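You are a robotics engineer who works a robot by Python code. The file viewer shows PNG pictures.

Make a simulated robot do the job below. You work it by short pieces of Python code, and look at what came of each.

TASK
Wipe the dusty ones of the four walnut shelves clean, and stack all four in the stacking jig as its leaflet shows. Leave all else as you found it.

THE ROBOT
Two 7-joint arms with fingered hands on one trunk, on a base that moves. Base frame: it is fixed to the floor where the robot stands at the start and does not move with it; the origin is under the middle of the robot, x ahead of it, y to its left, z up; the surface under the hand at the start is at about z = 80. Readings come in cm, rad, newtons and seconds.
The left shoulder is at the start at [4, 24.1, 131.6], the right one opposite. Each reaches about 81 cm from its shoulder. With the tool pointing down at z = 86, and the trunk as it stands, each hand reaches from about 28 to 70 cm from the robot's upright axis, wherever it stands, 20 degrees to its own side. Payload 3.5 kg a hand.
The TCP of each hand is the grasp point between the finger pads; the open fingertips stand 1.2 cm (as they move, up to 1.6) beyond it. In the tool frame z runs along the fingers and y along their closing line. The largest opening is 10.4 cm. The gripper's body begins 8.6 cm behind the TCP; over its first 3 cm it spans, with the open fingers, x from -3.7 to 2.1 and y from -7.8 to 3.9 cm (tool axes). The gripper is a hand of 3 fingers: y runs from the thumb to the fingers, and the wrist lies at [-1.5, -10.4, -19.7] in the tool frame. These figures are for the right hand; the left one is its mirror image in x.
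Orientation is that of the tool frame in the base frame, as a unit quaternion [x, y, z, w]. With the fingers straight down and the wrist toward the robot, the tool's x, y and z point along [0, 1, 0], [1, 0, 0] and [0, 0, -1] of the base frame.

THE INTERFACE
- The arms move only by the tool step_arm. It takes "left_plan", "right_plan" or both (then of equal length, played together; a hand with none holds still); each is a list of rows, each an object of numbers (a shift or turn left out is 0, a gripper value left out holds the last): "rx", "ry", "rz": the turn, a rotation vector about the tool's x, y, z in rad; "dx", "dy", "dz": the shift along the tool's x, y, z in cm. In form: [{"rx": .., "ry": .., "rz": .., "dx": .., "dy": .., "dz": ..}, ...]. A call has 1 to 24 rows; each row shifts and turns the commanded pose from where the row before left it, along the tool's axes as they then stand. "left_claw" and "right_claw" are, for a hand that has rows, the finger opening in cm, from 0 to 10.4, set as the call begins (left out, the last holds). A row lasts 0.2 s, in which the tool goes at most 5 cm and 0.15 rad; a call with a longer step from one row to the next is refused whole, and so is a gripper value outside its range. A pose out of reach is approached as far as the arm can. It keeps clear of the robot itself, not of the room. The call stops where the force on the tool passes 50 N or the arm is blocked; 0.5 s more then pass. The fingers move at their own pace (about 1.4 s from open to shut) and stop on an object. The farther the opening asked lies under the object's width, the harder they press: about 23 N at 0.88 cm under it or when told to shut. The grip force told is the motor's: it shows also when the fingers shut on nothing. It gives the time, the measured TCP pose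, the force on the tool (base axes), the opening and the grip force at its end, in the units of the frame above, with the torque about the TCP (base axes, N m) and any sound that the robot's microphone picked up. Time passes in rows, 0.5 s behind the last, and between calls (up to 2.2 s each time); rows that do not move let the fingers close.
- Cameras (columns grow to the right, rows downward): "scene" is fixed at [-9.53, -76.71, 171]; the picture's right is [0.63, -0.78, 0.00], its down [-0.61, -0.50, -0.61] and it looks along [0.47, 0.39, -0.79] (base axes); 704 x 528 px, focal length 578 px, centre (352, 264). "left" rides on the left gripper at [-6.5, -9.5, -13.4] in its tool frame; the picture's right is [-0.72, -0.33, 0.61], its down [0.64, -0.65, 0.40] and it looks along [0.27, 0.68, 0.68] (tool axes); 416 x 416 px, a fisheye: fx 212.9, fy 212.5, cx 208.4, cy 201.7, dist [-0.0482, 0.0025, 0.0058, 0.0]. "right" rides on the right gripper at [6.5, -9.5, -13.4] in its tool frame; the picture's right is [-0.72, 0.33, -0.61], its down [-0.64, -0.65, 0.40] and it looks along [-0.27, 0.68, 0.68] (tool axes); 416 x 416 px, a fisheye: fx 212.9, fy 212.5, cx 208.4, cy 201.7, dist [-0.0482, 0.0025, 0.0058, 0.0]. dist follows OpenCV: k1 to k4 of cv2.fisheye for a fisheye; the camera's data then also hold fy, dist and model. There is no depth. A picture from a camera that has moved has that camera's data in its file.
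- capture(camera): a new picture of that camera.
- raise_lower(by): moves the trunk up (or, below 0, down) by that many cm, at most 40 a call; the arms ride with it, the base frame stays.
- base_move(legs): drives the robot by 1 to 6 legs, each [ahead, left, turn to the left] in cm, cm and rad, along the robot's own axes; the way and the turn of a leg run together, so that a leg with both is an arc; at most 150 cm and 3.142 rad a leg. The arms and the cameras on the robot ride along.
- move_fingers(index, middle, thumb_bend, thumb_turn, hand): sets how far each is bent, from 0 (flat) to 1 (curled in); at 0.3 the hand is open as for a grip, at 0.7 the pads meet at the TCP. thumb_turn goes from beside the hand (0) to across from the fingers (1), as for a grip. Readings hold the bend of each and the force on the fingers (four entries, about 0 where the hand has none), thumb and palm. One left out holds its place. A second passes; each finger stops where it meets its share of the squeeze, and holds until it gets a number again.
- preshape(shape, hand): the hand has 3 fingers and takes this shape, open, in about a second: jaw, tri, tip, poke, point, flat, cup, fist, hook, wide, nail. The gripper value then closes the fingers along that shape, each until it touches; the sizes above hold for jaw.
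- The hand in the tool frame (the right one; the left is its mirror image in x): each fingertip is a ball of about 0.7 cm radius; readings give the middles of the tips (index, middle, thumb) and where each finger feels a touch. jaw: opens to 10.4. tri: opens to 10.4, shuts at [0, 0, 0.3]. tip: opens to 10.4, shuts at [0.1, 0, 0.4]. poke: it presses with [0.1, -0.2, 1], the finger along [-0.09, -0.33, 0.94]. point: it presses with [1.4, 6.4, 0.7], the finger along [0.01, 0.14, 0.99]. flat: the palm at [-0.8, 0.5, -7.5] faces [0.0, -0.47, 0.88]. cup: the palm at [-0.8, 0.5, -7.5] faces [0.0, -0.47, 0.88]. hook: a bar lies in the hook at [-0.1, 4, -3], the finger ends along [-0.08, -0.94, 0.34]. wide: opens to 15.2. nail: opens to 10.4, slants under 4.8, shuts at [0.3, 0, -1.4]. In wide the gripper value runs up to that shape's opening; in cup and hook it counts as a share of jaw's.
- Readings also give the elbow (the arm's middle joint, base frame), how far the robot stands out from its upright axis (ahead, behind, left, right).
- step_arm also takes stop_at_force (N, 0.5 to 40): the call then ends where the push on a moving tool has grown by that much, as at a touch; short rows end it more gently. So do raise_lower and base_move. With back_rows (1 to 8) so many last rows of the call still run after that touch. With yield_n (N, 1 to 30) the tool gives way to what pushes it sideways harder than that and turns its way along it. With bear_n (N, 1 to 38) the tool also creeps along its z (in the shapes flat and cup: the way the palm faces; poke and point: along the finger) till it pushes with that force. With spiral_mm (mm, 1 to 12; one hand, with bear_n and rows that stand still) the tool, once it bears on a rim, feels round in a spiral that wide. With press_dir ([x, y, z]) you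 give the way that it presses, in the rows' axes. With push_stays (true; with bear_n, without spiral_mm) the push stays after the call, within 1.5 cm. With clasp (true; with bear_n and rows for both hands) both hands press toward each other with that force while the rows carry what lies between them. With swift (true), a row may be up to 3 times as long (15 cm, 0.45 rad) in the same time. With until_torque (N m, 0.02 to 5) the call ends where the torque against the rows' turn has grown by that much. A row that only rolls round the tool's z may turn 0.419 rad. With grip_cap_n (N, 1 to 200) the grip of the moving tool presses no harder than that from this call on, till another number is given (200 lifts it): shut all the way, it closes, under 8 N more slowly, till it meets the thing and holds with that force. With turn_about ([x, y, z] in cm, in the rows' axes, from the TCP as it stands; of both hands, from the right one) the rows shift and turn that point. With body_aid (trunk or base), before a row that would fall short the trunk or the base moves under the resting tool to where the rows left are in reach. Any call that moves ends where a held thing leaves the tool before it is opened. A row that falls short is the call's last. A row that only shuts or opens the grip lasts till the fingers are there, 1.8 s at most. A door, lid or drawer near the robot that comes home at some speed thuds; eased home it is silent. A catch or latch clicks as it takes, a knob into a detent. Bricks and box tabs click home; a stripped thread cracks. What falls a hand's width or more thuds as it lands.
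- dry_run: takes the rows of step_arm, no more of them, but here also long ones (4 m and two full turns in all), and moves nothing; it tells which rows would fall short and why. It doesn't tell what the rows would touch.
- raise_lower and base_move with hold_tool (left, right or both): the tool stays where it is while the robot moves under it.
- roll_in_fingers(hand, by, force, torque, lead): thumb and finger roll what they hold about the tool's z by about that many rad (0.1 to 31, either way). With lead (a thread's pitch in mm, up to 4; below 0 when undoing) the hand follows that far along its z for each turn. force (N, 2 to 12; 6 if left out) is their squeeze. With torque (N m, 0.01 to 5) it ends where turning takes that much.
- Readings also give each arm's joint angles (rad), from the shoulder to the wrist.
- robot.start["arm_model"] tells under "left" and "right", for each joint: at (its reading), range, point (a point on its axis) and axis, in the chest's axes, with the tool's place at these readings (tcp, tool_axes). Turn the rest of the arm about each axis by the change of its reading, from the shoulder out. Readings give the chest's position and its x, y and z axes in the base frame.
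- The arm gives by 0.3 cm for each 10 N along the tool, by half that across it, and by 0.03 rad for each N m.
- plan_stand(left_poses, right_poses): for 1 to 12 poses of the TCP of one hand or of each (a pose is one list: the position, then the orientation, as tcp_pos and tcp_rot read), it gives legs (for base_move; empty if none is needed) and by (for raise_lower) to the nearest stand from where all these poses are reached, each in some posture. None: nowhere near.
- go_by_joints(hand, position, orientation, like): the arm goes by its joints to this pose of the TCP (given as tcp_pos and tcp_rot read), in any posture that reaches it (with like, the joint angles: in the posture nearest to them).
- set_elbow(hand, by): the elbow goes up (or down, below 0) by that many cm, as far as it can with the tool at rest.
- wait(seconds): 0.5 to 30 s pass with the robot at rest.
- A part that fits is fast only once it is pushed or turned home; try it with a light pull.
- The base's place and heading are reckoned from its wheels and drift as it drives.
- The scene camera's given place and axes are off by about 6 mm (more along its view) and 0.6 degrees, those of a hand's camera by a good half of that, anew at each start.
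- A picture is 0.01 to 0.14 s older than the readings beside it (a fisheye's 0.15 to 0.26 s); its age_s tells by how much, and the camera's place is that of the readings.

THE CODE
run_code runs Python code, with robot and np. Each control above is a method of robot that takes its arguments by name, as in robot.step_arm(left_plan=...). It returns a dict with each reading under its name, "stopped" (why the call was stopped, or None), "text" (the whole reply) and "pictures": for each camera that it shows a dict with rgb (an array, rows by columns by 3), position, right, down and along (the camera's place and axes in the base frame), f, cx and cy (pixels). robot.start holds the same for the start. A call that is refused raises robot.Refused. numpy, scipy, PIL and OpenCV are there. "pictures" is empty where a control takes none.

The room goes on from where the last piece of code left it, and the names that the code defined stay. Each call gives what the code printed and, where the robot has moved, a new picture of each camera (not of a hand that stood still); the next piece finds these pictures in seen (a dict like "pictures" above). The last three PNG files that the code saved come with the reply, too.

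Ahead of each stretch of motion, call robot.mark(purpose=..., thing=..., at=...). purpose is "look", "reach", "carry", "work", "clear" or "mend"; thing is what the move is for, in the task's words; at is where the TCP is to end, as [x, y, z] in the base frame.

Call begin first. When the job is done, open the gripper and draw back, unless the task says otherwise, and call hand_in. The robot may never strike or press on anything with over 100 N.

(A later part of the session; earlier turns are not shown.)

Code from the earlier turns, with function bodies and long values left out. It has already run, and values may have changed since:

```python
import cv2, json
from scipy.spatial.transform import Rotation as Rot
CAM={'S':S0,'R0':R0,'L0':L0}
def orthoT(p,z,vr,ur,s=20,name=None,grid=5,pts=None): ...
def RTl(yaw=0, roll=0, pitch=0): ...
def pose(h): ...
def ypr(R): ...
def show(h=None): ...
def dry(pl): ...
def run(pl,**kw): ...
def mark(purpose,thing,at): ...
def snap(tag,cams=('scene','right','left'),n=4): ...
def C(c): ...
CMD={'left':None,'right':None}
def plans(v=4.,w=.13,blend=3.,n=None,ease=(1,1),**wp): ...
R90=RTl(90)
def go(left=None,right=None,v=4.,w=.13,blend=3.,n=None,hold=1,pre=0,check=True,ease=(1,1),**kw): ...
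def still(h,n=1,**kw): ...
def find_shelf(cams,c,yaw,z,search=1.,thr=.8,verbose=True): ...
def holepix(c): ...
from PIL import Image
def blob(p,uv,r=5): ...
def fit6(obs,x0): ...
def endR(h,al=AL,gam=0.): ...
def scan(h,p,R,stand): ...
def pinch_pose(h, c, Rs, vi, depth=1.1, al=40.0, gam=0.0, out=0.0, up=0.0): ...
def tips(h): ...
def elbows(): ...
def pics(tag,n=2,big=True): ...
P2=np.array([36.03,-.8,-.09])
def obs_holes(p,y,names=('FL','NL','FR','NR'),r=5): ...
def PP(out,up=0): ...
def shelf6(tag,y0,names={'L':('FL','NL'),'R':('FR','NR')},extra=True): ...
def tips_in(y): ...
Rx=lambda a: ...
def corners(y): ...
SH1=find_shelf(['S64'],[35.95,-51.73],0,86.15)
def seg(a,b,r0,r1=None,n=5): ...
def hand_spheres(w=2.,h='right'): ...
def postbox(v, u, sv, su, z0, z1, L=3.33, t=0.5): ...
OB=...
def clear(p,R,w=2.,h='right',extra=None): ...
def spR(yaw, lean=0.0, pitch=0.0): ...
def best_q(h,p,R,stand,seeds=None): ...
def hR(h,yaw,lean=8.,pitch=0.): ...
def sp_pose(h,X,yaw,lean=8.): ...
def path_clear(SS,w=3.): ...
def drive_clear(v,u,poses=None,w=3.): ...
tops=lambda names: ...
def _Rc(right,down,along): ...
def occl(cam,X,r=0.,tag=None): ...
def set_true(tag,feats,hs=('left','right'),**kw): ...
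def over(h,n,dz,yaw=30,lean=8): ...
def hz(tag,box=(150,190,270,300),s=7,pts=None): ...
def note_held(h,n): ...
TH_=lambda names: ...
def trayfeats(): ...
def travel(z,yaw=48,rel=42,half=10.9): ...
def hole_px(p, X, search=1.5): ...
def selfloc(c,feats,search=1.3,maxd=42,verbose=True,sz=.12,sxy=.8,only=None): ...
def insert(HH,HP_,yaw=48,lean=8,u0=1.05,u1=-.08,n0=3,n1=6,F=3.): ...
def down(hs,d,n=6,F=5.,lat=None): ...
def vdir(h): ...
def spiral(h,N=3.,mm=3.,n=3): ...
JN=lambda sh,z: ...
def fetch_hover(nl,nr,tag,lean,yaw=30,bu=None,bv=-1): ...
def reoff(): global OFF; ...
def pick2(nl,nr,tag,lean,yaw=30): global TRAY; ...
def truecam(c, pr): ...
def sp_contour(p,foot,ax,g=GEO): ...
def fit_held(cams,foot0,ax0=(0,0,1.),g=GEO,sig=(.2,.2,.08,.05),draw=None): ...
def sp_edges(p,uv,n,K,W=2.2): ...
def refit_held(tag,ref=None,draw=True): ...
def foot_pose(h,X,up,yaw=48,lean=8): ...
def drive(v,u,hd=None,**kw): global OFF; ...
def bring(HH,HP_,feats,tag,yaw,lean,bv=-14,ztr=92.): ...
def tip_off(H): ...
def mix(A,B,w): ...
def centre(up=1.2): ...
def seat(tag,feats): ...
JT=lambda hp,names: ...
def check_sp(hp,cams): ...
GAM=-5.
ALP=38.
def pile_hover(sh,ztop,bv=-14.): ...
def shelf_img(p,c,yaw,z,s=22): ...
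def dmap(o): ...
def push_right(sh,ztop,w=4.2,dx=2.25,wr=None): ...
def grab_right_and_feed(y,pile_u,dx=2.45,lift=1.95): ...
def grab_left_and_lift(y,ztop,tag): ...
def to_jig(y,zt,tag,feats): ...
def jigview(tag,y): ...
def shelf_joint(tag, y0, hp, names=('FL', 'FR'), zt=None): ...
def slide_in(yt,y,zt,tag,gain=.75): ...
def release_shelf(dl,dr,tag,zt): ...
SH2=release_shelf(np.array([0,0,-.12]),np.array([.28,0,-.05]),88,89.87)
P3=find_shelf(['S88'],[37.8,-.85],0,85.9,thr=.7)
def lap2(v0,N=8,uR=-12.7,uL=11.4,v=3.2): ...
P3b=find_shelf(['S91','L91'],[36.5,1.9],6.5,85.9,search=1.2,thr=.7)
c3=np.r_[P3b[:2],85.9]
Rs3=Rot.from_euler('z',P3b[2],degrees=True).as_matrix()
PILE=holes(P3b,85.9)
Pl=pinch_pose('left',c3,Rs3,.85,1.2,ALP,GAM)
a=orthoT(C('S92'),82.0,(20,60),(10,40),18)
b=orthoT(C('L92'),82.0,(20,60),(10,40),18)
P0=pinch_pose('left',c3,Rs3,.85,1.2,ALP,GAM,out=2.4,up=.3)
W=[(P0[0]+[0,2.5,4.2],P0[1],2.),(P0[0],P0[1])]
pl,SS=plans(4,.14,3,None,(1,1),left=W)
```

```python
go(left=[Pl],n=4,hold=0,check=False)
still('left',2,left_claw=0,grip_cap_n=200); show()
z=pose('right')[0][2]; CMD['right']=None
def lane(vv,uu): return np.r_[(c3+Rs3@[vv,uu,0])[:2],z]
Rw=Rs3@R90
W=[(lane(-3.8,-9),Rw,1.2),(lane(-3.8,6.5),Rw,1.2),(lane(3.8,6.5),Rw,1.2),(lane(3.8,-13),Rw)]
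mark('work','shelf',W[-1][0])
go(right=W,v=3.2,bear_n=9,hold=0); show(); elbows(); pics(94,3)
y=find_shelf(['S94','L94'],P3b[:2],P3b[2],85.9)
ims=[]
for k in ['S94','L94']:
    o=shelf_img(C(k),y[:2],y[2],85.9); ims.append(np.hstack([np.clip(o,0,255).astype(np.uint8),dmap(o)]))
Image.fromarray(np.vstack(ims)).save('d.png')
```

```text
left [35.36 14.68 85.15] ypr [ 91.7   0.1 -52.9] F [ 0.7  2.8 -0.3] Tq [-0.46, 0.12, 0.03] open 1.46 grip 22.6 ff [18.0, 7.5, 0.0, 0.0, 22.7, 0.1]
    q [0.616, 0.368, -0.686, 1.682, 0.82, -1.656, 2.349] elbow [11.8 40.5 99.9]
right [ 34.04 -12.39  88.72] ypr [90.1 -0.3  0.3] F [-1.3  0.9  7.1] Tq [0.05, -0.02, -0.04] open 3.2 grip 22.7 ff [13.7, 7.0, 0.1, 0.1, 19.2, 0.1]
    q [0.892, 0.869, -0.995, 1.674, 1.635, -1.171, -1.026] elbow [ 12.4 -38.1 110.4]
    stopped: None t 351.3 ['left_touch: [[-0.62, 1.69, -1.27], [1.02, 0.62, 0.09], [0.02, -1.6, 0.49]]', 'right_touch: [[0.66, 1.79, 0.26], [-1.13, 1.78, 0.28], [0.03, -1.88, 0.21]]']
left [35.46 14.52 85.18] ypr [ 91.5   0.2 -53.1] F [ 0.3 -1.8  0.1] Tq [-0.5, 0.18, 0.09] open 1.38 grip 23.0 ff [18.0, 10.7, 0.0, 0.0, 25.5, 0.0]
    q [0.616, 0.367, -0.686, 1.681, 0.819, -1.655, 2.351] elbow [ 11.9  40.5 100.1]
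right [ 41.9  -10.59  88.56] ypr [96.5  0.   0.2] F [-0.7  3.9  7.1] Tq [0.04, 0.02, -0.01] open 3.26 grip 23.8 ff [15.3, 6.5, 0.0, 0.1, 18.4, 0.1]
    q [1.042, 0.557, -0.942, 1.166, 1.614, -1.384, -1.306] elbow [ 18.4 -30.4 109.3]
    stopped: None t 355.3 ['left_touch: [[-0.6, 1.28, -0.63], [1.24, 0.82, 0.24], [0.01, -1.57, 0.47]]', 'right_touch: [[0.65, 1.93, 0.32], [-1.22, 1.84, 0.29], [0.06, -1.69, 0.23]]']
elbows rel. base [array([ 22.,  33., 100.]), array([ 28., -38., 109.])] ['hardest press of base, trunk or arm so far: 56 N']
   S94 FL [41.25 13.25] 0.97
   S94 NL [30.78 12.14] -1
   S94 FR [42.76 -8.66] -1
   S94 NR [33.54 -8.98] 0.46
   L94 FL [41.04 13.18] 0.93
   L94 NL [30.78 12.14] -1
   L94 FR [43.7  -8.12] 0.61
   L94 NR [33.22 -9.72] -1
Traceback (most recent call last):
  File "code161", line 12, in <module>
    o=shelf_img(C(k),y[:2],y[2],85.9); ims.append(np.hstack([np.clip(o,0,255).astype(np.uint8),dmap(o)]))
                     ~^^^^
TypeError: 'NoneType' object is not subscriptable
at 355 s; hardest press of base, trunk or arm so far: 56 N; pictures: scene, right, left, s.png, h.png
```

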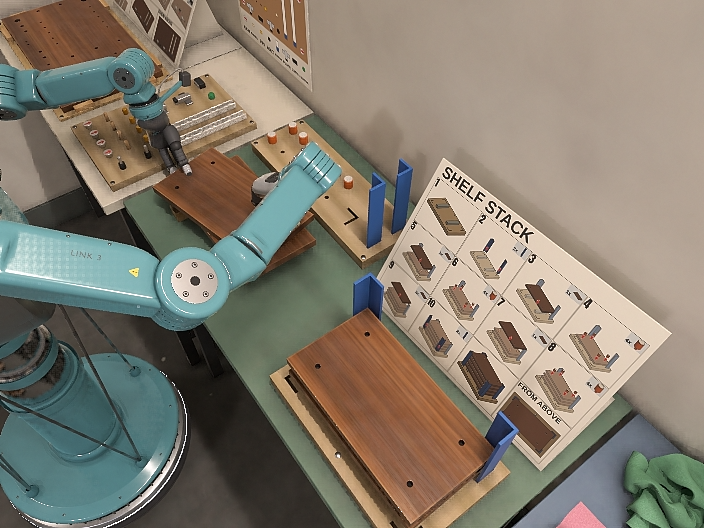

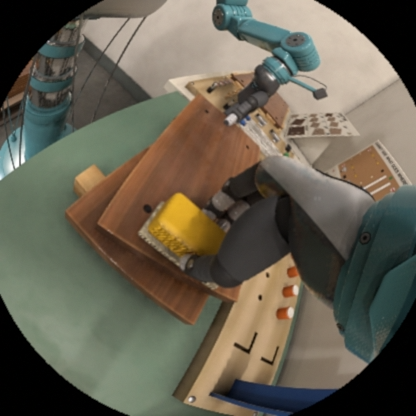

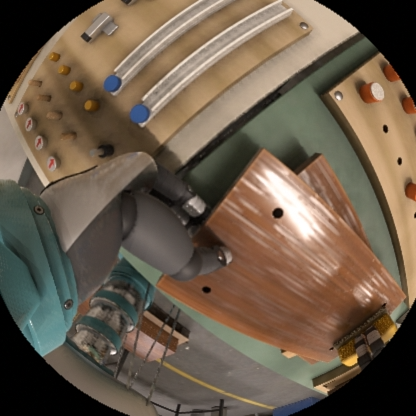

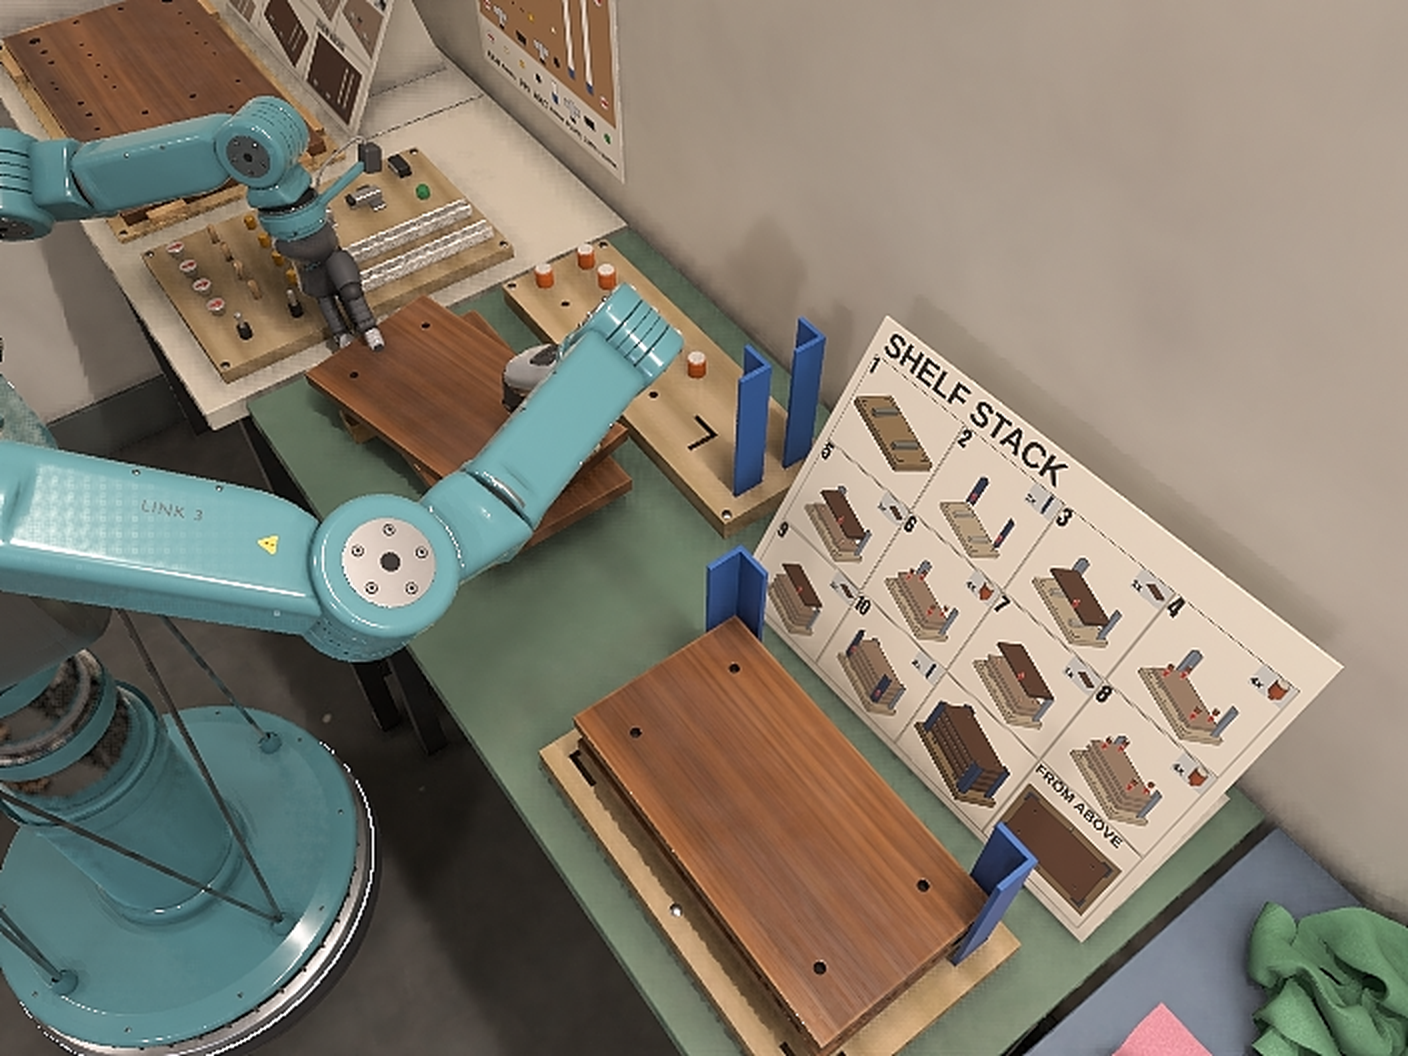

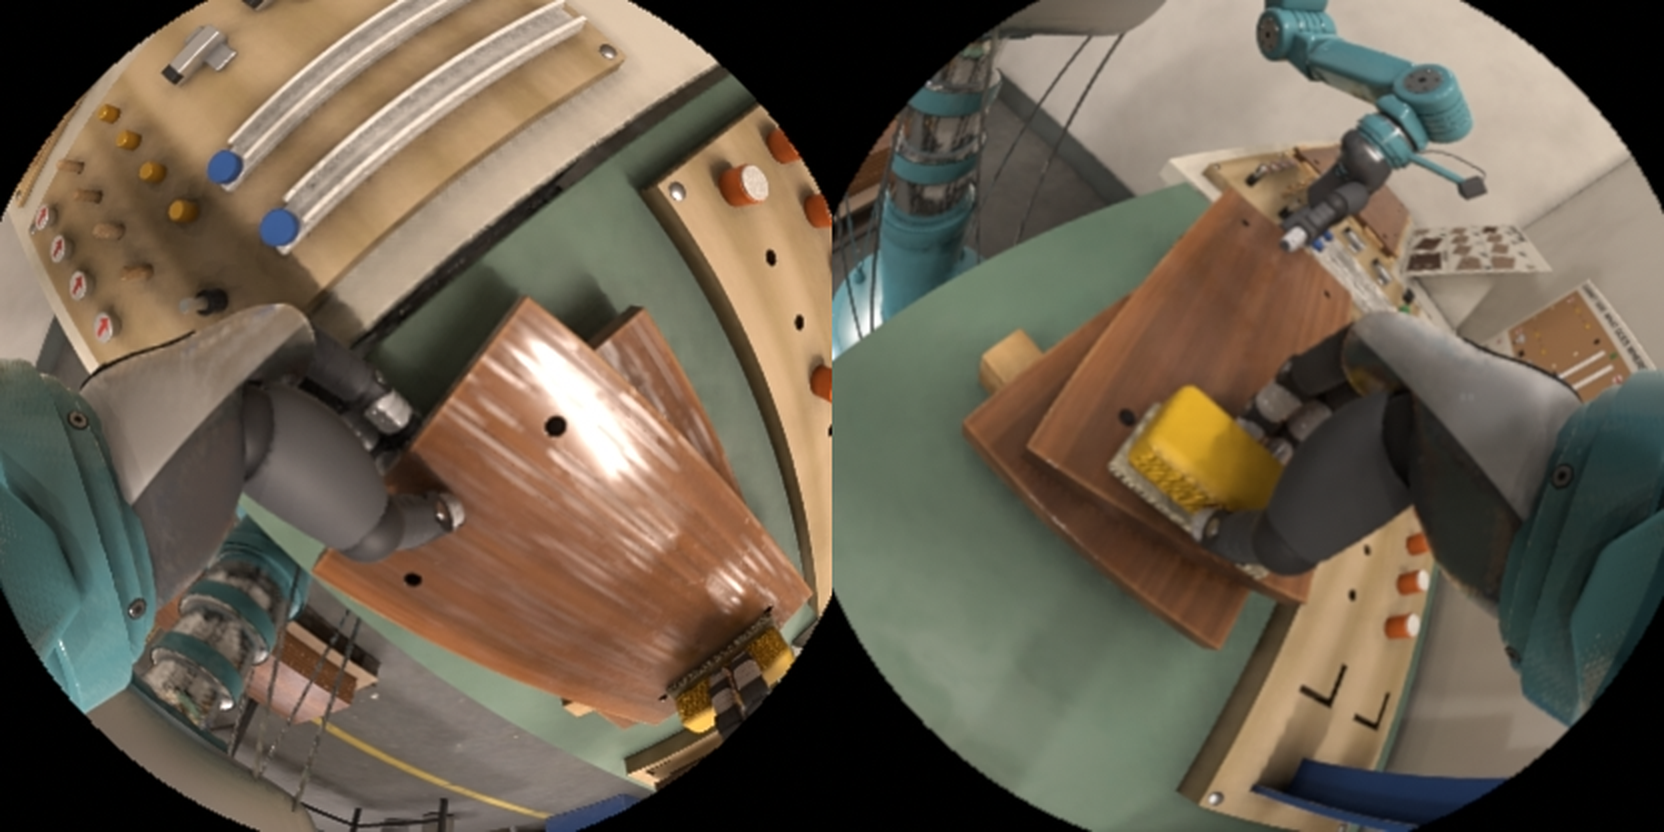

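```python
y=find_shelf(['S94','L94','R94'],[39.1,1.3],13.5,85.9,search=1.3)
ims=[]
for k in ['S94','L94','R94']:
    o=shelf_img(C(k),y[:2],y[2],85.9); ims.append(np.hstack([np.clip(o,0,255).astype(np.uint8),dmap(o)]))
Image.fromarray(np.vstack(ims)).save('d.png')
```

```text
S94 FL [41.25 13.25] 0.96
   S94 NL [31.89 11.03] 0.98
   S94 FR [45.2  -7.82] 0.47
   S94 NR [ 37.   -10.52] -1
   L94 FL [41.04 13.18] 0.93
   L94 NL [31.75 11.07] 0.99
   L94 FR [45.81 -8.14] 0.65
   L94 NR [ 36.58 -10.13] 0.74
   R94 FL [41.1 13.2] 0.92
   R94 NL [31.69 11.09] 0.88
   R94 FR [45.46 -9.34] 0.66
   R94 NR [ 36.64 -10.31] 0.92
shelf [38.88  1.42 12.84] res 0.13
at 355 s; hardest press of base, trunk or arm so far: 56 N; pictures: d.png
```

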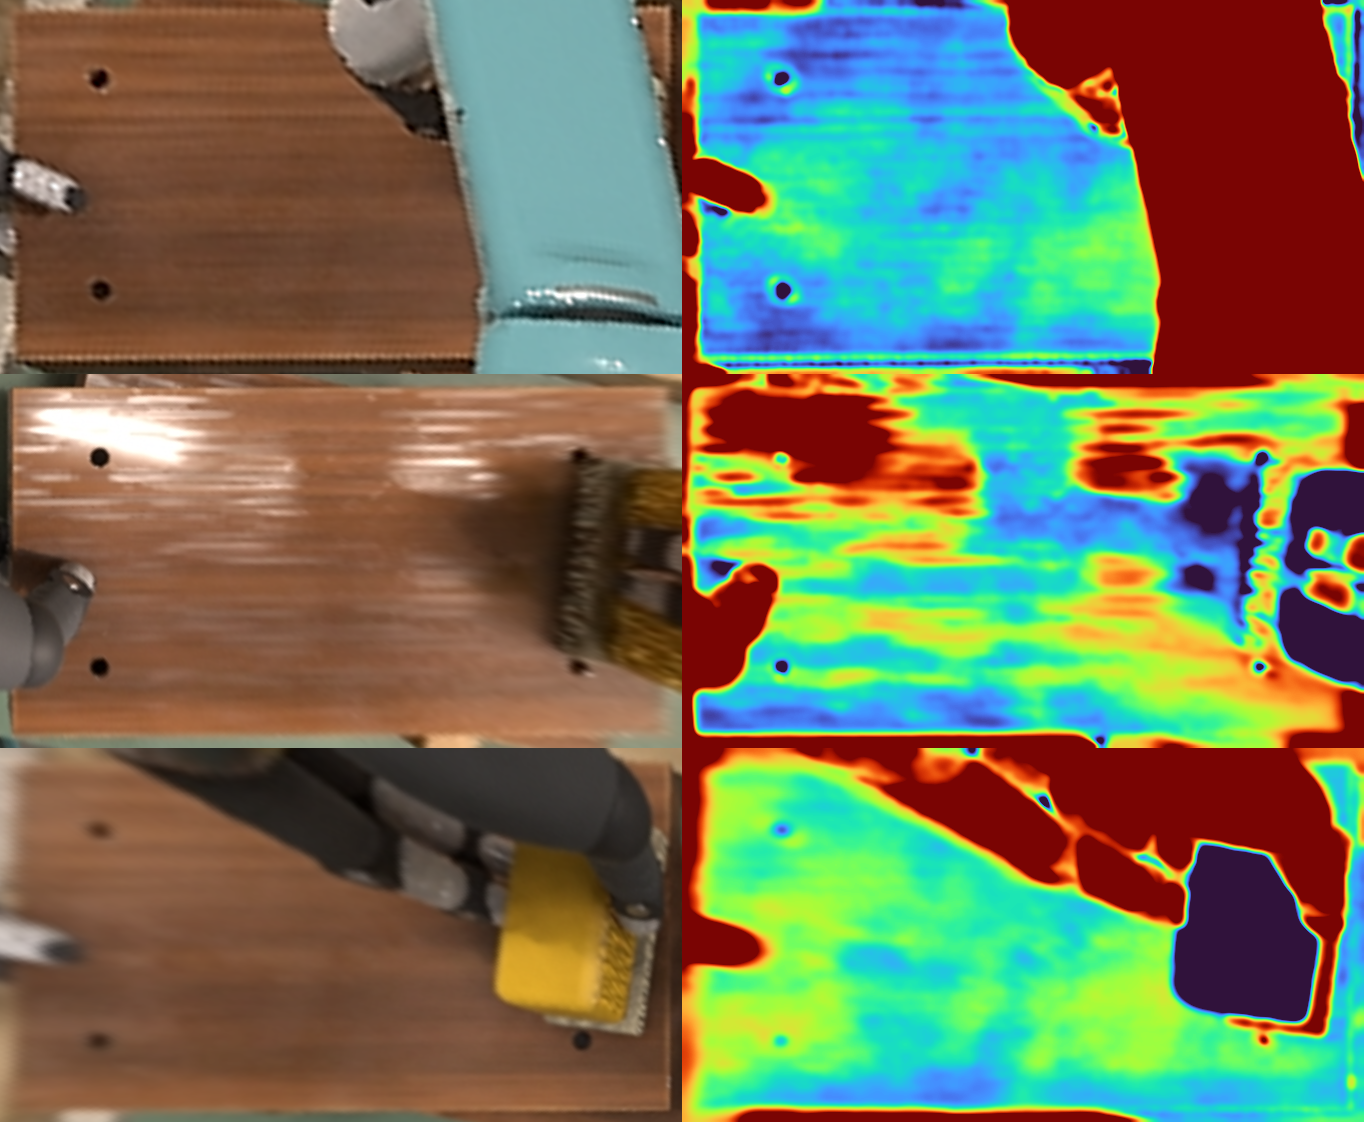

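```python
P3c=y.copy(); snap(94,n=8)
ims=[]
for k,yy in (('L93',P3b),('L94',P3c),('S92',P3b),('S94',P3c)):
    o=shelf_img(C(k),yy[:2],yy[2],85.9,s=26); ims.append(np.clip(o,0,255).astype(np.uint8))
Image.fromarray(np.vstack([np.hstack(ims[:2]),np.hstack(ims[2:])])).save('d.png')
print([k for k in CAM if k[0]=='S'][-20:])
```

```text
['S74', 'S75', 'S76', 'S78', 'S79', 'S80', 'S81', 'S82', 'S83', 'S84', 'S85', 'S86', 'S87', 'S88', 'S89', 'S90', 'S91', 'S92', 'S93', 'S94']
at 355 s; hardest press of base, trunk or arm so far: 56 N; pictures: d.png
```

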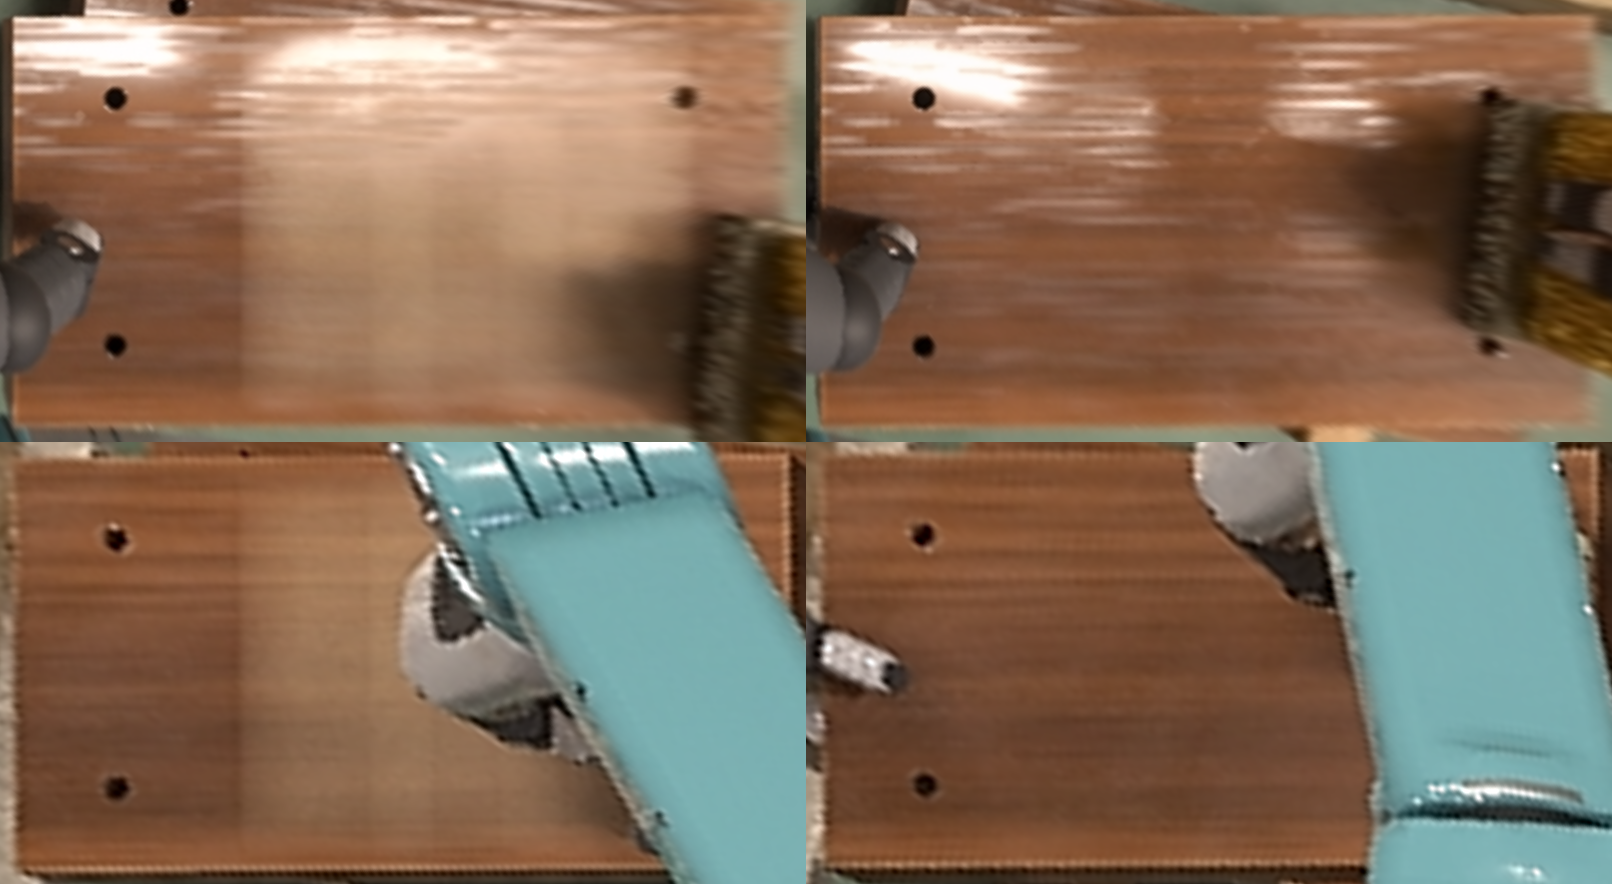

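```python
print(P2 if 'P2' in globals() else None, P3, SH2, SH1)
ims=[]
for k,yy,zz in (('S94',P3c,85.9),('S94',SH2,89.87),('S40',SH1,86.15)):
    try:
        o=shelf_img(C(k),yy[:2],yy[2],zz); ims.append(np.hstack([np.clip(o,0,255).astype(np.uint8),dmap(o)]))
        o=cv2.GaussianBlur(o.astype(np.float32),(0,0),2); q=o[...,2]/o[...,0]
        print(k,[round(float(q[40:335,int((15.5-u)*22)-10:int((15.5-u)*22)+10].mean()),3) for u in np.arange(13,-14,-2)])
    except Exception as e: print(k,e)
o=shelf_img(C('S92'),P3b[:2],P3b[2],85.9).astype(np.float32); q=o[...,2]/o[...,0]; print('before',[round(float(q[40:335,int((15.5-u)*22)-10:int((15.5-u)*22)+10].mean()),3) for u in np.arange(13,0,-2)])
Image.fromarray(np.vstack(ims)).save('d.png')
```

```text
[36.03 -0.8  -0.09] [37.83786993 -0.6151309   0.04692034] [ 35.99075136 -51.69915932   0.13147046] [ 36.08024284 -51.6689491    0.54760088]
S94 [0.481, 0.42, 0.432, 0.43, 0.422, 0.427, 0.421, 0.503, 0.528, 0.712, 1.406, 1.449, 1.406, 1.414]
S94 [0.432, 0.435, 0.434, 0.429, 0.425, 0.432, 0.423, 0.45, 0.445, 0.457, 0.47, 0.476, 0.494, 0.497]
code164:6: RuntimeWarning: invalid value encountered in divide
  o=cv2.GaussianBlur(o.astype(np.float32),(0,0),2); q=o[...,2]/o[...,0]
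S40 [1.189, 1.192, 1.228, 1.013, 0.855, 0.598, 0.605, 0.611, 0.613, 0.612, 0.605, 0.869, 0.61, 0.611]
code164:9: RuntimeWarning: divide by zero encountered in divide
  o=shelf_img(C('S92'),P3b[:2],P3b[2],85.9).astype(np.float32); q=o[...,2]/o[...,0]; print('before',[round(float(q[40:335,int((15.5-u)*22)-10:int((15.5-u)*22)+10].mean()),3) for u in np.arange(13,0,-2)])
code164:9: RuntimeWarning: invalid value encountered in divide
  o=shelf_img(C('S92'),P3b[:2],P3b[2],85.9).astype(np.float32); q=o[...,2]/o[...,0]; print('before',[round(float(q[40:335,int((15.5-u)*22)-10:int((15.5-u)*22)+10].mean()),3) for u in np.arange(13,0,-2)])
before [0.434, 0.421, 0.441, 0.436, 0.514, 0.542, 0.55]
at 355 s; hardest press of base, trunk or arm so far: 56 N; pictures: d.png
```

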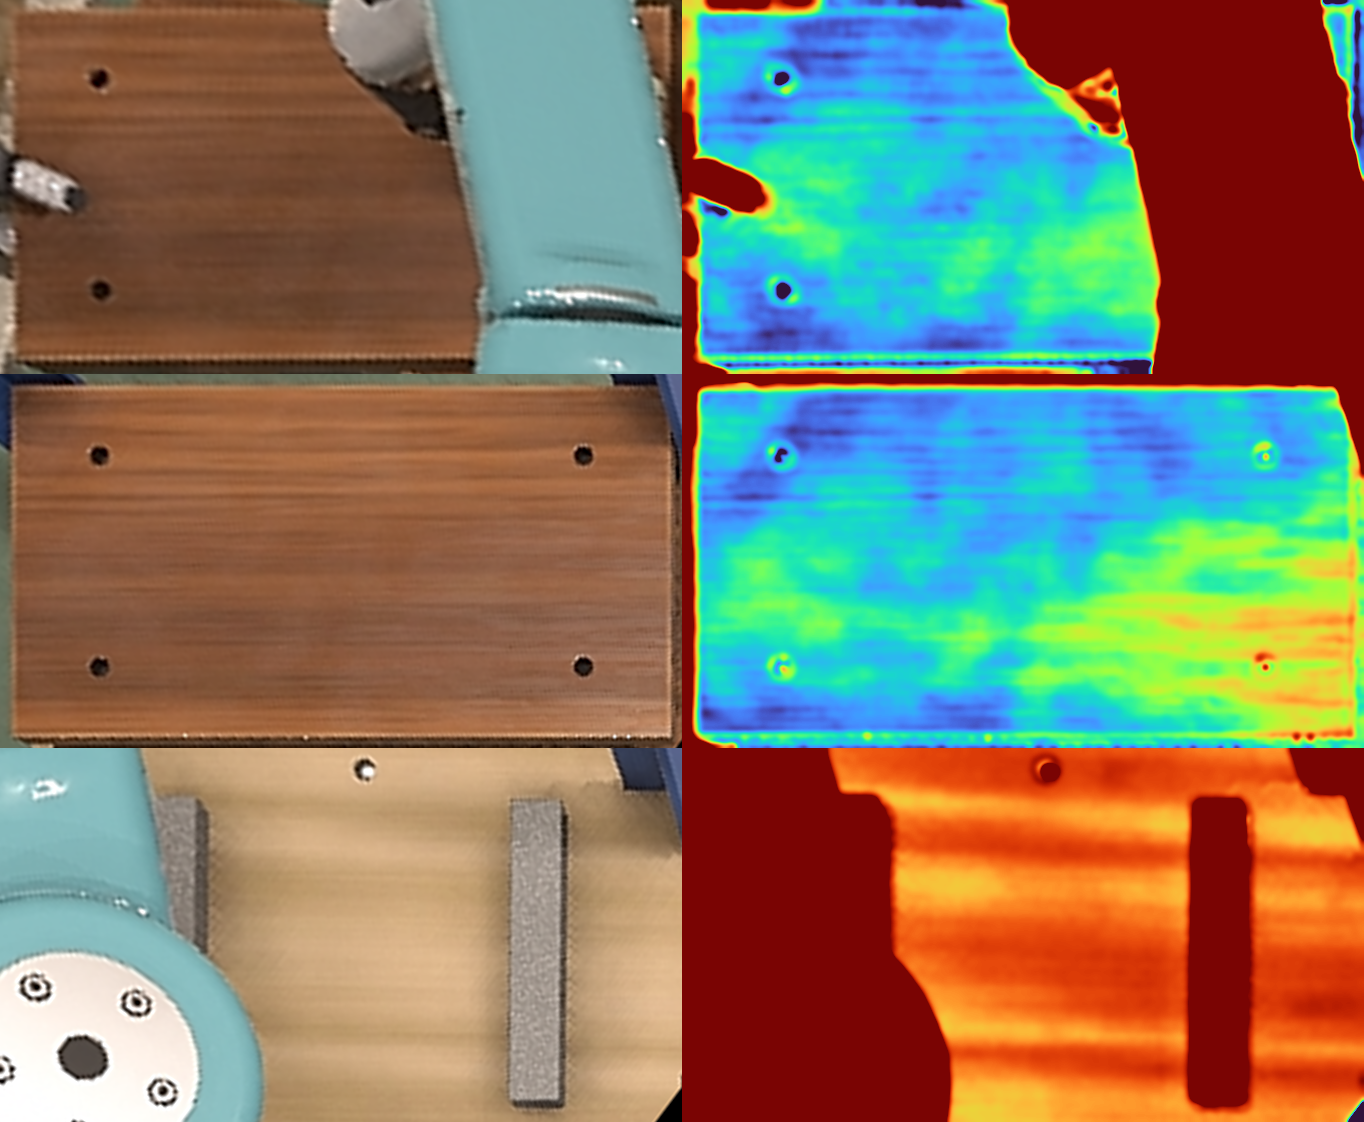

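```python
CMD['left']=CMD['right']=None
Rc=Rot.from_euler('z',P3c[2],degrees=True).as_matrix(); cc=np.r_[P3c[:2],85.9]; ct=np.array([38.0,1.75,85.9])
W={}
for h,dy in (('left',-6.5),('right',-12.8)):
    p,R=pose(h); W[h]=[(ct+Rc.T@(p-cc)+([-.4,0,0] if h=='right' else [0,0,0]),Rot.from_euler('z',dy,degrees=True).as_matrix()@R)]
    print(h,(W[h][0][0]-p).round(2))
mark('work','shelf',W['right'][0][0])
go(**W,n=5,hold=2,stop_at_force=14); show(); pics(95,3)
y=find_shelf(['S95','L95','R95'],[38.2,1.7],1.5,85.9,search=1.5)
```

```text
left [2.11 0.76 0.  ]
right [-4.03 -0.04  0.  ]
left [37.62 15.44 85.16] ypr [ 85.5   0.7 -52.8] F [ 0.3 -1.4  0. ] Tq [-0.5, 0.25, 0.14] open 1.37 grip 23.7 ff [18.4, 10.3, 0.1, 0.1, 26.8, 0.0]
    q [0.703, 0.349, -0.693, 1.529, 0.876, -1.653, 2.175] elbow [ 14.3  40.2 101.5]
right [ 38.08 -10.81  88.42] ypr [83.6 -0.3 -0.3] F [2.4 0.5 5.8] Tq [0.02, -0.01, 0.04] open 3.26 grip 23.1 ff [12.4, 7.0, 0.0, 0.0, 18.8, 0.0]
    q [0.892, 0.735, -0.911, 1.541, 1.522, -1.208, -0.941] elbow [ 14.  -35.1 108.6]
    stopped: None t 357.6 ['left_touch: [[-0.84, 1.31, -0.66], [1.07, 0.76, 0.08], [-0.04, -1.49, 0.45]]', 'right_touch: [[0.61, 1.84, 0.32], [-1.17, 1.77, 0.37], [-0.08, -1.78, 0.14]]']
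   S95 FL [43.26 13.26] 0.97
   S95 NL [33.7 12.3] 0.97
   S95 FR [43.12 -7.72] 0.5
   S95 NR [34.88 -9.58] 0.5
   L95 FL [43.13 13.19] 0.97
   L95 NL [33.63 12.31] 0.99
   L95 FR [ 44.65 -10.02] 0.5
   L95 NR [34.88 -8.86] 0.63
   R95 FL [43.19 13.75] 0.89
   R95 NL [33.63 12.87] 0.93
   R95 FR [ 42.06 -10.41] 0.64
   R95 NR [33.67 -9.96] 0.62
shelf [39.49  1.87  5.55] res 0.51
at 358 s; hardest press of base, trunk or arm so far: 56 N; pictures: scene, right, left, s.png, h.png
```

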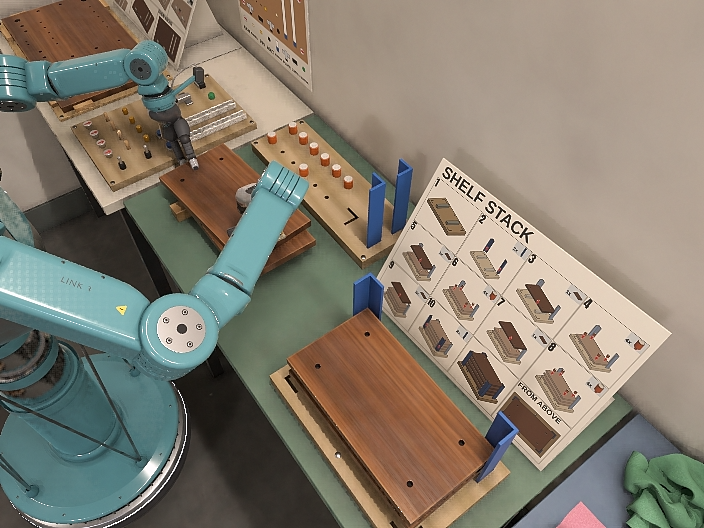

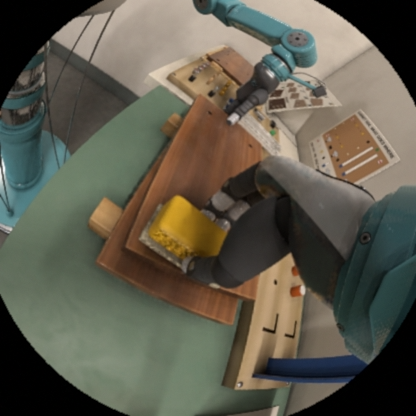

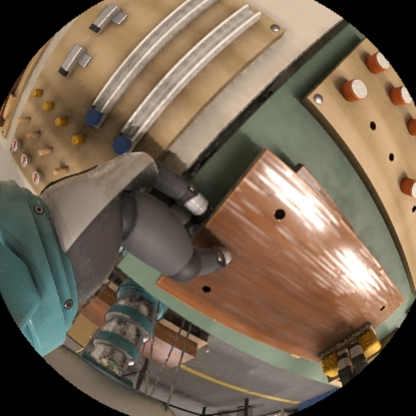

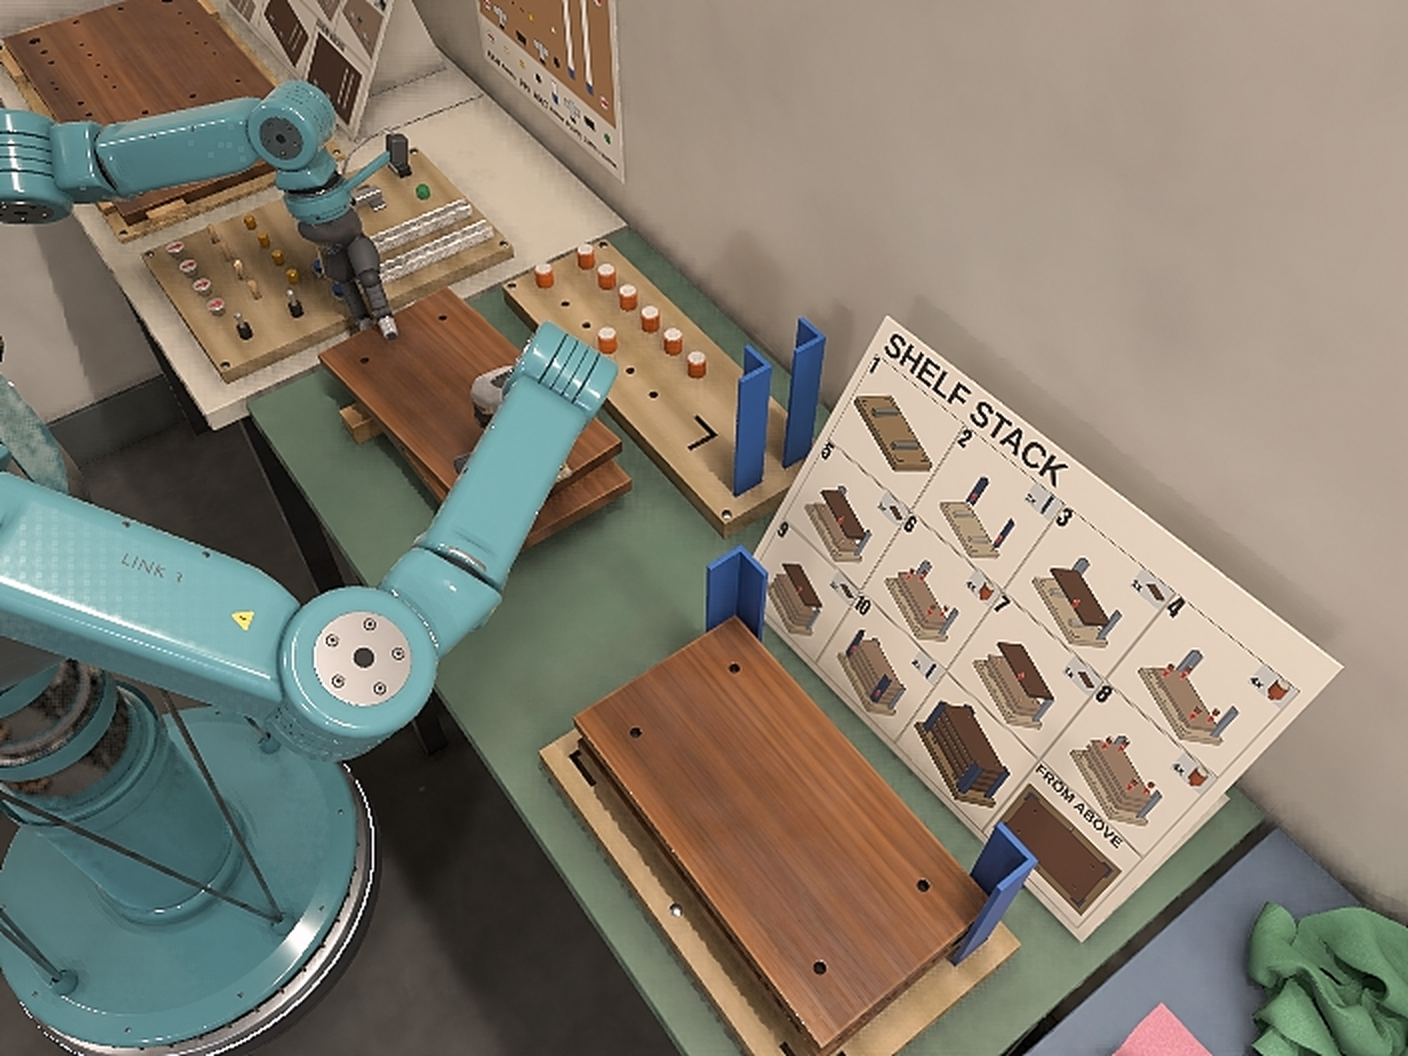

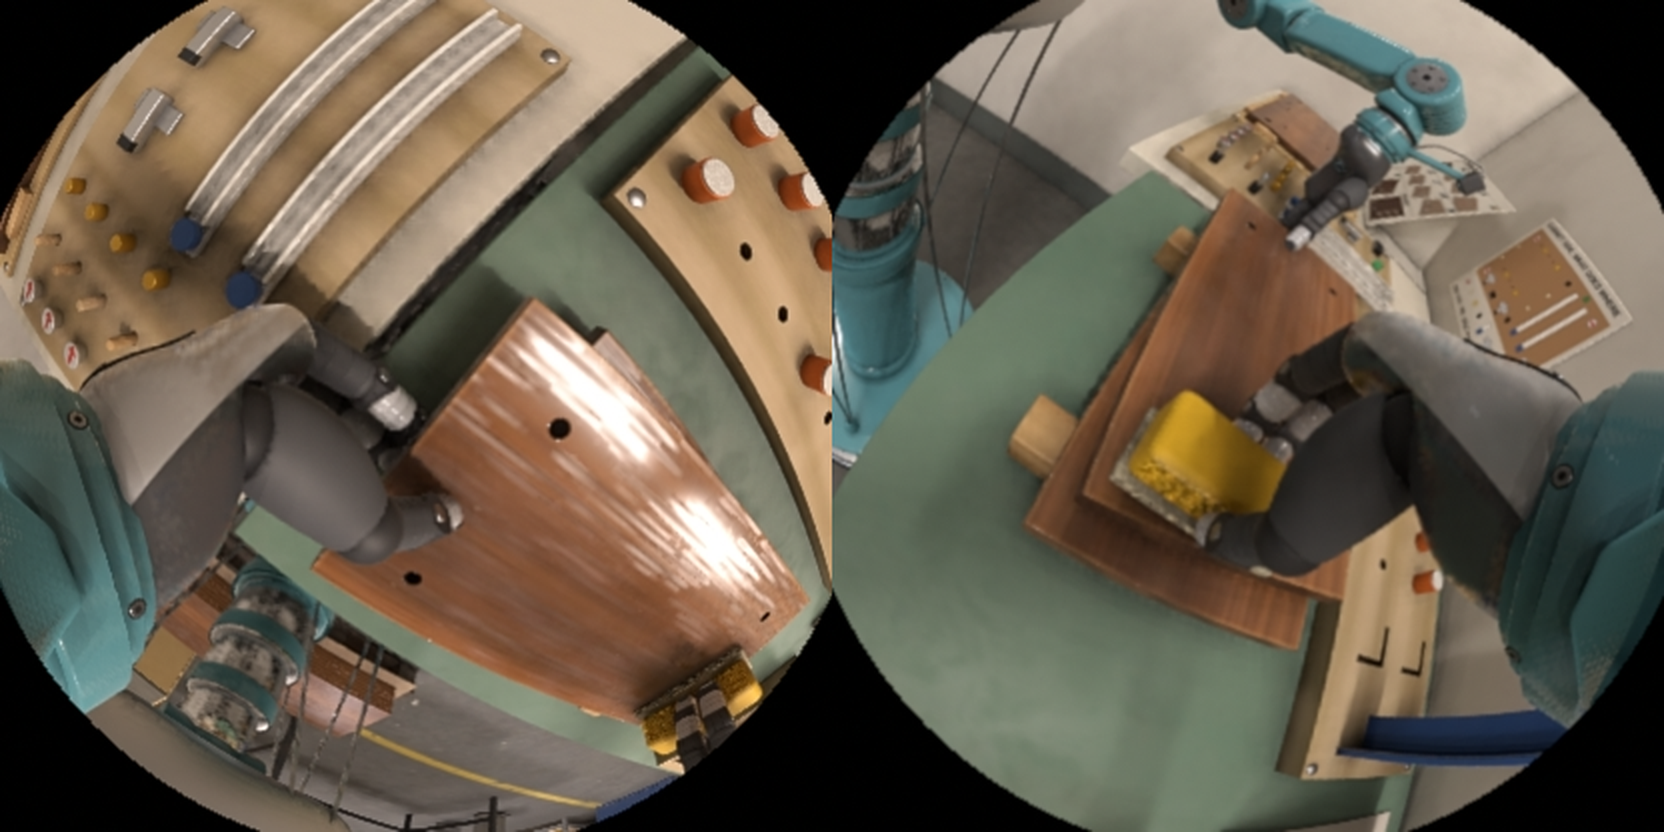

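```python
CMD['left']=CMD['right']=None
pl_,Rl_=pose('left'); pr_,Rr_=pose('right')
DG2=np.array([38.7,-26.7,82.6]); RD=RTl(-59)
WL=[(pl_+[-.25,2.5,.1],Rl_,.6),(pl_+[0,3.6,4.],Rl_,2.),(np.array([42,17.5,93.]),hR('left',30,8))]
WR=[(pr_+[0,-.5,3.],Rr_,2.),(np.array([38,-22,91.5]),RTl(-10),4.),(DG2+[0,0,3.6],RD)]
pl,SS=plans(4,.145,3,None,(1,1),left=WL,right=WR); print(len(SS['left'])); path_clear(SS,3.6); print(dry(pl))
for p,R in SS['right'][::2]:
    cs_=np.array([[a*4.7,b*2.4,2.75] for a in (1,-1) for b in (1,-1)])@R.T+p; print(p.round(1),ypr(R).round(0),'duster u',cs_[:,1].min().round(1),cs_[:,1].max().round(1),'z',cs_[:,2].min().round(1))
for p,R in SS['left'][::2]:
    S=hand_spheres(3.6,'left'); X=S[:,:3]@R.T+p; m=X[:,1]<17.6+S[:,3]; print(p.round(1),(X[m,2]-S[m,3]).min().round(1) if m.any() else None,end='; ')
```

```text
20
left min clearance (1.45, 'lt') row 0 [37.5 16.9 85.2]
right min clearance (4.63, 'FL') row 19 [ 38.7 -26.7  86.2]
hand-hand 21.26
every row is in reach
left fingertips at the last pose, as now bent (base frame): [[44.6, 6.4, 92.5], [45.9, 7.7, 92.8], [43.0, 9.0, 92.8]]
right fingertips at the last pose, as now bent (base frame): [[31.2, -36.3, 85.5], [29.5, -36.9, 85.5], [29.1, -32.3, 85.6]]
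[ 38.1 -11.1  90. ] [84. -0. -0.] duster u -14.0 -8.2 z 87.2
[ 38.1 -12.7  91.4] [72. -0. -0.] duster u -16.5 -9.0 z 88.6
[ 38.1 -14.5  91.4] [56. -0. -0.] duster u -19.1 -9.9 z 88.7
[ 38.  -16.4  91.5] [39. -0. -0.] duster u -21.5 -11.2 z 88.7
[ 38.  -18.2  91.5] [23. -0. -0.] duster u -23.5 -13.0 z 88.7
[ 38.  -19.9  91.3] [ 7. -0. -0.] duster u -24.9 -15.0 z 88.6
[ 38.1 -21.4  90.9] [-10.   0.  -0.] duster u -26.4 -16.3 z 88.2
[ 38.2 -23.5  89.7] [-26.   0.  -0.] duster u -28.8 -18.2 z 86.9
[ 38.5 -25.1  88. ] [-43.   0.  -0.] duster u -30.2 -20.0 z 85.2
[ 38.7 -26.4  86.5] [-56.   0.  -0.] duster u -31.0 -21.8 z 83.7
[37.5 16.9 85.2] 82.2; [38.1 18.8 89.3] 90.3; [38.4 18.7 89.7] 90.6; [38.8 18.6 90.2] 90.8; [39.3 18.4 90.7] 90.9; [39.9 18.2 91.1] 91.1; [40.4 18.1 91.6] 89.9; [40.9 17.9 92.1] 90.6; [41.5 17.7 92.5] 91.2; [41.9 17.5 92.9] 91.7;
at 358 s; hardest press of base, trunk or arm so far: 56 N; pictures: scene
```

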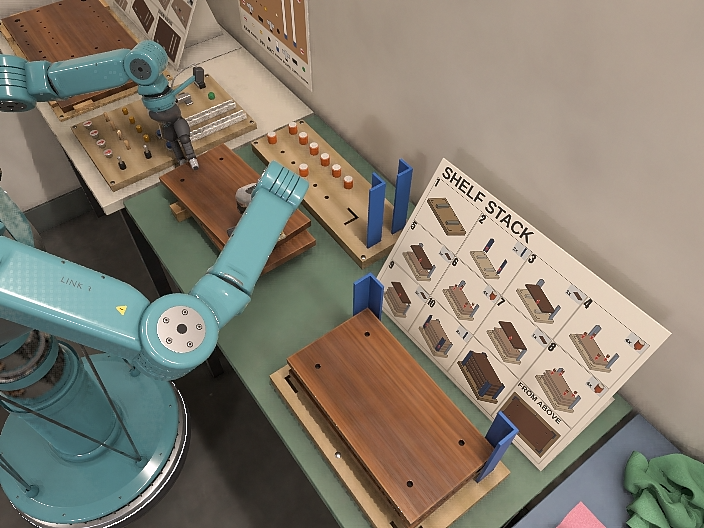

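```python
def go2(stages,pre=0,hold=1,check=True,**kw):
    # several stages played in one go; each stage: dict(left=,right=,n=,v=,w=,ease=)
    keep=dict(CMD); P={}; A={}
    for s in stages:
        wp={h:s[h] for h in ('left','right') if h in s}
        pl,SS=plans(s.get('v',4.),s.get('w',.14),3.,s.get('n'),s.get('ease',(1,1)),**wp)
        for h in SS: CMD[h]=SS[h][-1]; P.setdefault(h+'_plan',[]).extend(pl[h+'_plan']); A.setdefault(h,[]).extend(SS[h])
    CMD.update(keep)
    if check=='only': return P,A
    if check:
        t=dry(P)
        if 'every row is in reach' not in t: raise RuntimeError(t)
    for k in P: P[k]=[{'dx':0.}]*pre+P[k]+[{'dx':0.}]*hold
    r=run(P,**kw)
    for h in A: CMD[h]=None
    return r
WL[1]=(pl_+[0,3.8,4.],Rl_,2.)
stg=[dict(left=[(pl_+[-.25,2.7,.1],Rl_)],right=[(pr_+[0,-.6,2.6],Rr_)],n=3,ease=(0,0)),dict(left=WL[1:],right=WR[1:],n=19,ease=(0,1))]
P_,A_=go2(stg,check='only'); path_clear(A_,3.6); print(max(np.linalg.norm([r.get(k,0) for k in ('rx','ry','rz')]) for k_ in P_ for r in P_[k_]))
mark('carry','duster',DG2)
go2(stg,pre=2,hold=0,left_claw=3.2); show(); elbows(); pics(96,4)
y=find_shelf(['S96','L96'],[39.5,1.85],5.5,85.9,search=1.)
ims=[]
for k in ['S96','L96']:
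    o=shelf_img(C(k),y[:2],y[2],85.9); ims.append(np.hstack([np.clip(o,0,255).astype(np.uint8),dmap(o)]))
Image.fromarray(np.vstack(ims)).save('d.png')
```

```text
left min clearance (0.84, 'lt') row 2 [37.4 18.1 85.3]
right min clearance (4.63, 'FL') row 21 [ 38.7 -26.7  86.2]
hand-hand 20.48
0.13825167268427532
left [41.92 17.34 92.91] ypr [-30.5   9.   -0.1] F [ 0.7  0.3 -0.2] Tq [0.02, 0.02, 0.01] open 3.53 grip 0.0 ff [0.0, 0.0, 0.1, 0.1, 0.1, 0.1]
    q [1.086, 0.574, -1.21, 1.852, 0.616, -1.265, 0.609] elbow [ 18.6  45.6 110. ]
right [ 38.34 -26.91  85.96] ypr [-59.1  -0.3  -0.3] F [-0.4 -0.3  0.6] Tq [0.0, -0.03, -0.02] open 3.18 grip 23.6 ff [12.6, 5.3, 0.0, 0.0, 18.0, 0.0]
    q [0.581, 0.7, -0.693, 1.799, 0.187, -1.775, 1.59] elbow [  8.8 -34.6 103.6]
    stopped: None t 363.8 ['right_touch: [[0.64, 1.75, 0.33], [-1.05, 1.8, 0.32], [-0.05, -1.9, 0.18]]']
elbows rel. base [array([ 28.,  38., 110.]), array([ 19., -42., 104.])] ['hardest press of base, trunk or arm so far: 56 N']
   S96 FL [43.15 13.24] 0.97
   S96 NL [33.61 12.28] 0.97
   S96 FR [45.31 -8.6 ] 0.97
   S96 NR [35.14 -9.68] 0.33
   L96 FL [43.16 13.11] 0.97
   L96 NL [33.61 12.28] 0.99
   L96 FR [45.12 -8.78] 0.96
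   L96 NR [35.57 -9.65] 0.96
shelf [39.39  1.78  5.28] res 0.14
at 364 s; hardest press of base, trunk or arm so far: 56 N; pictures: scene, right, left, s.png, h.png, d.png
```

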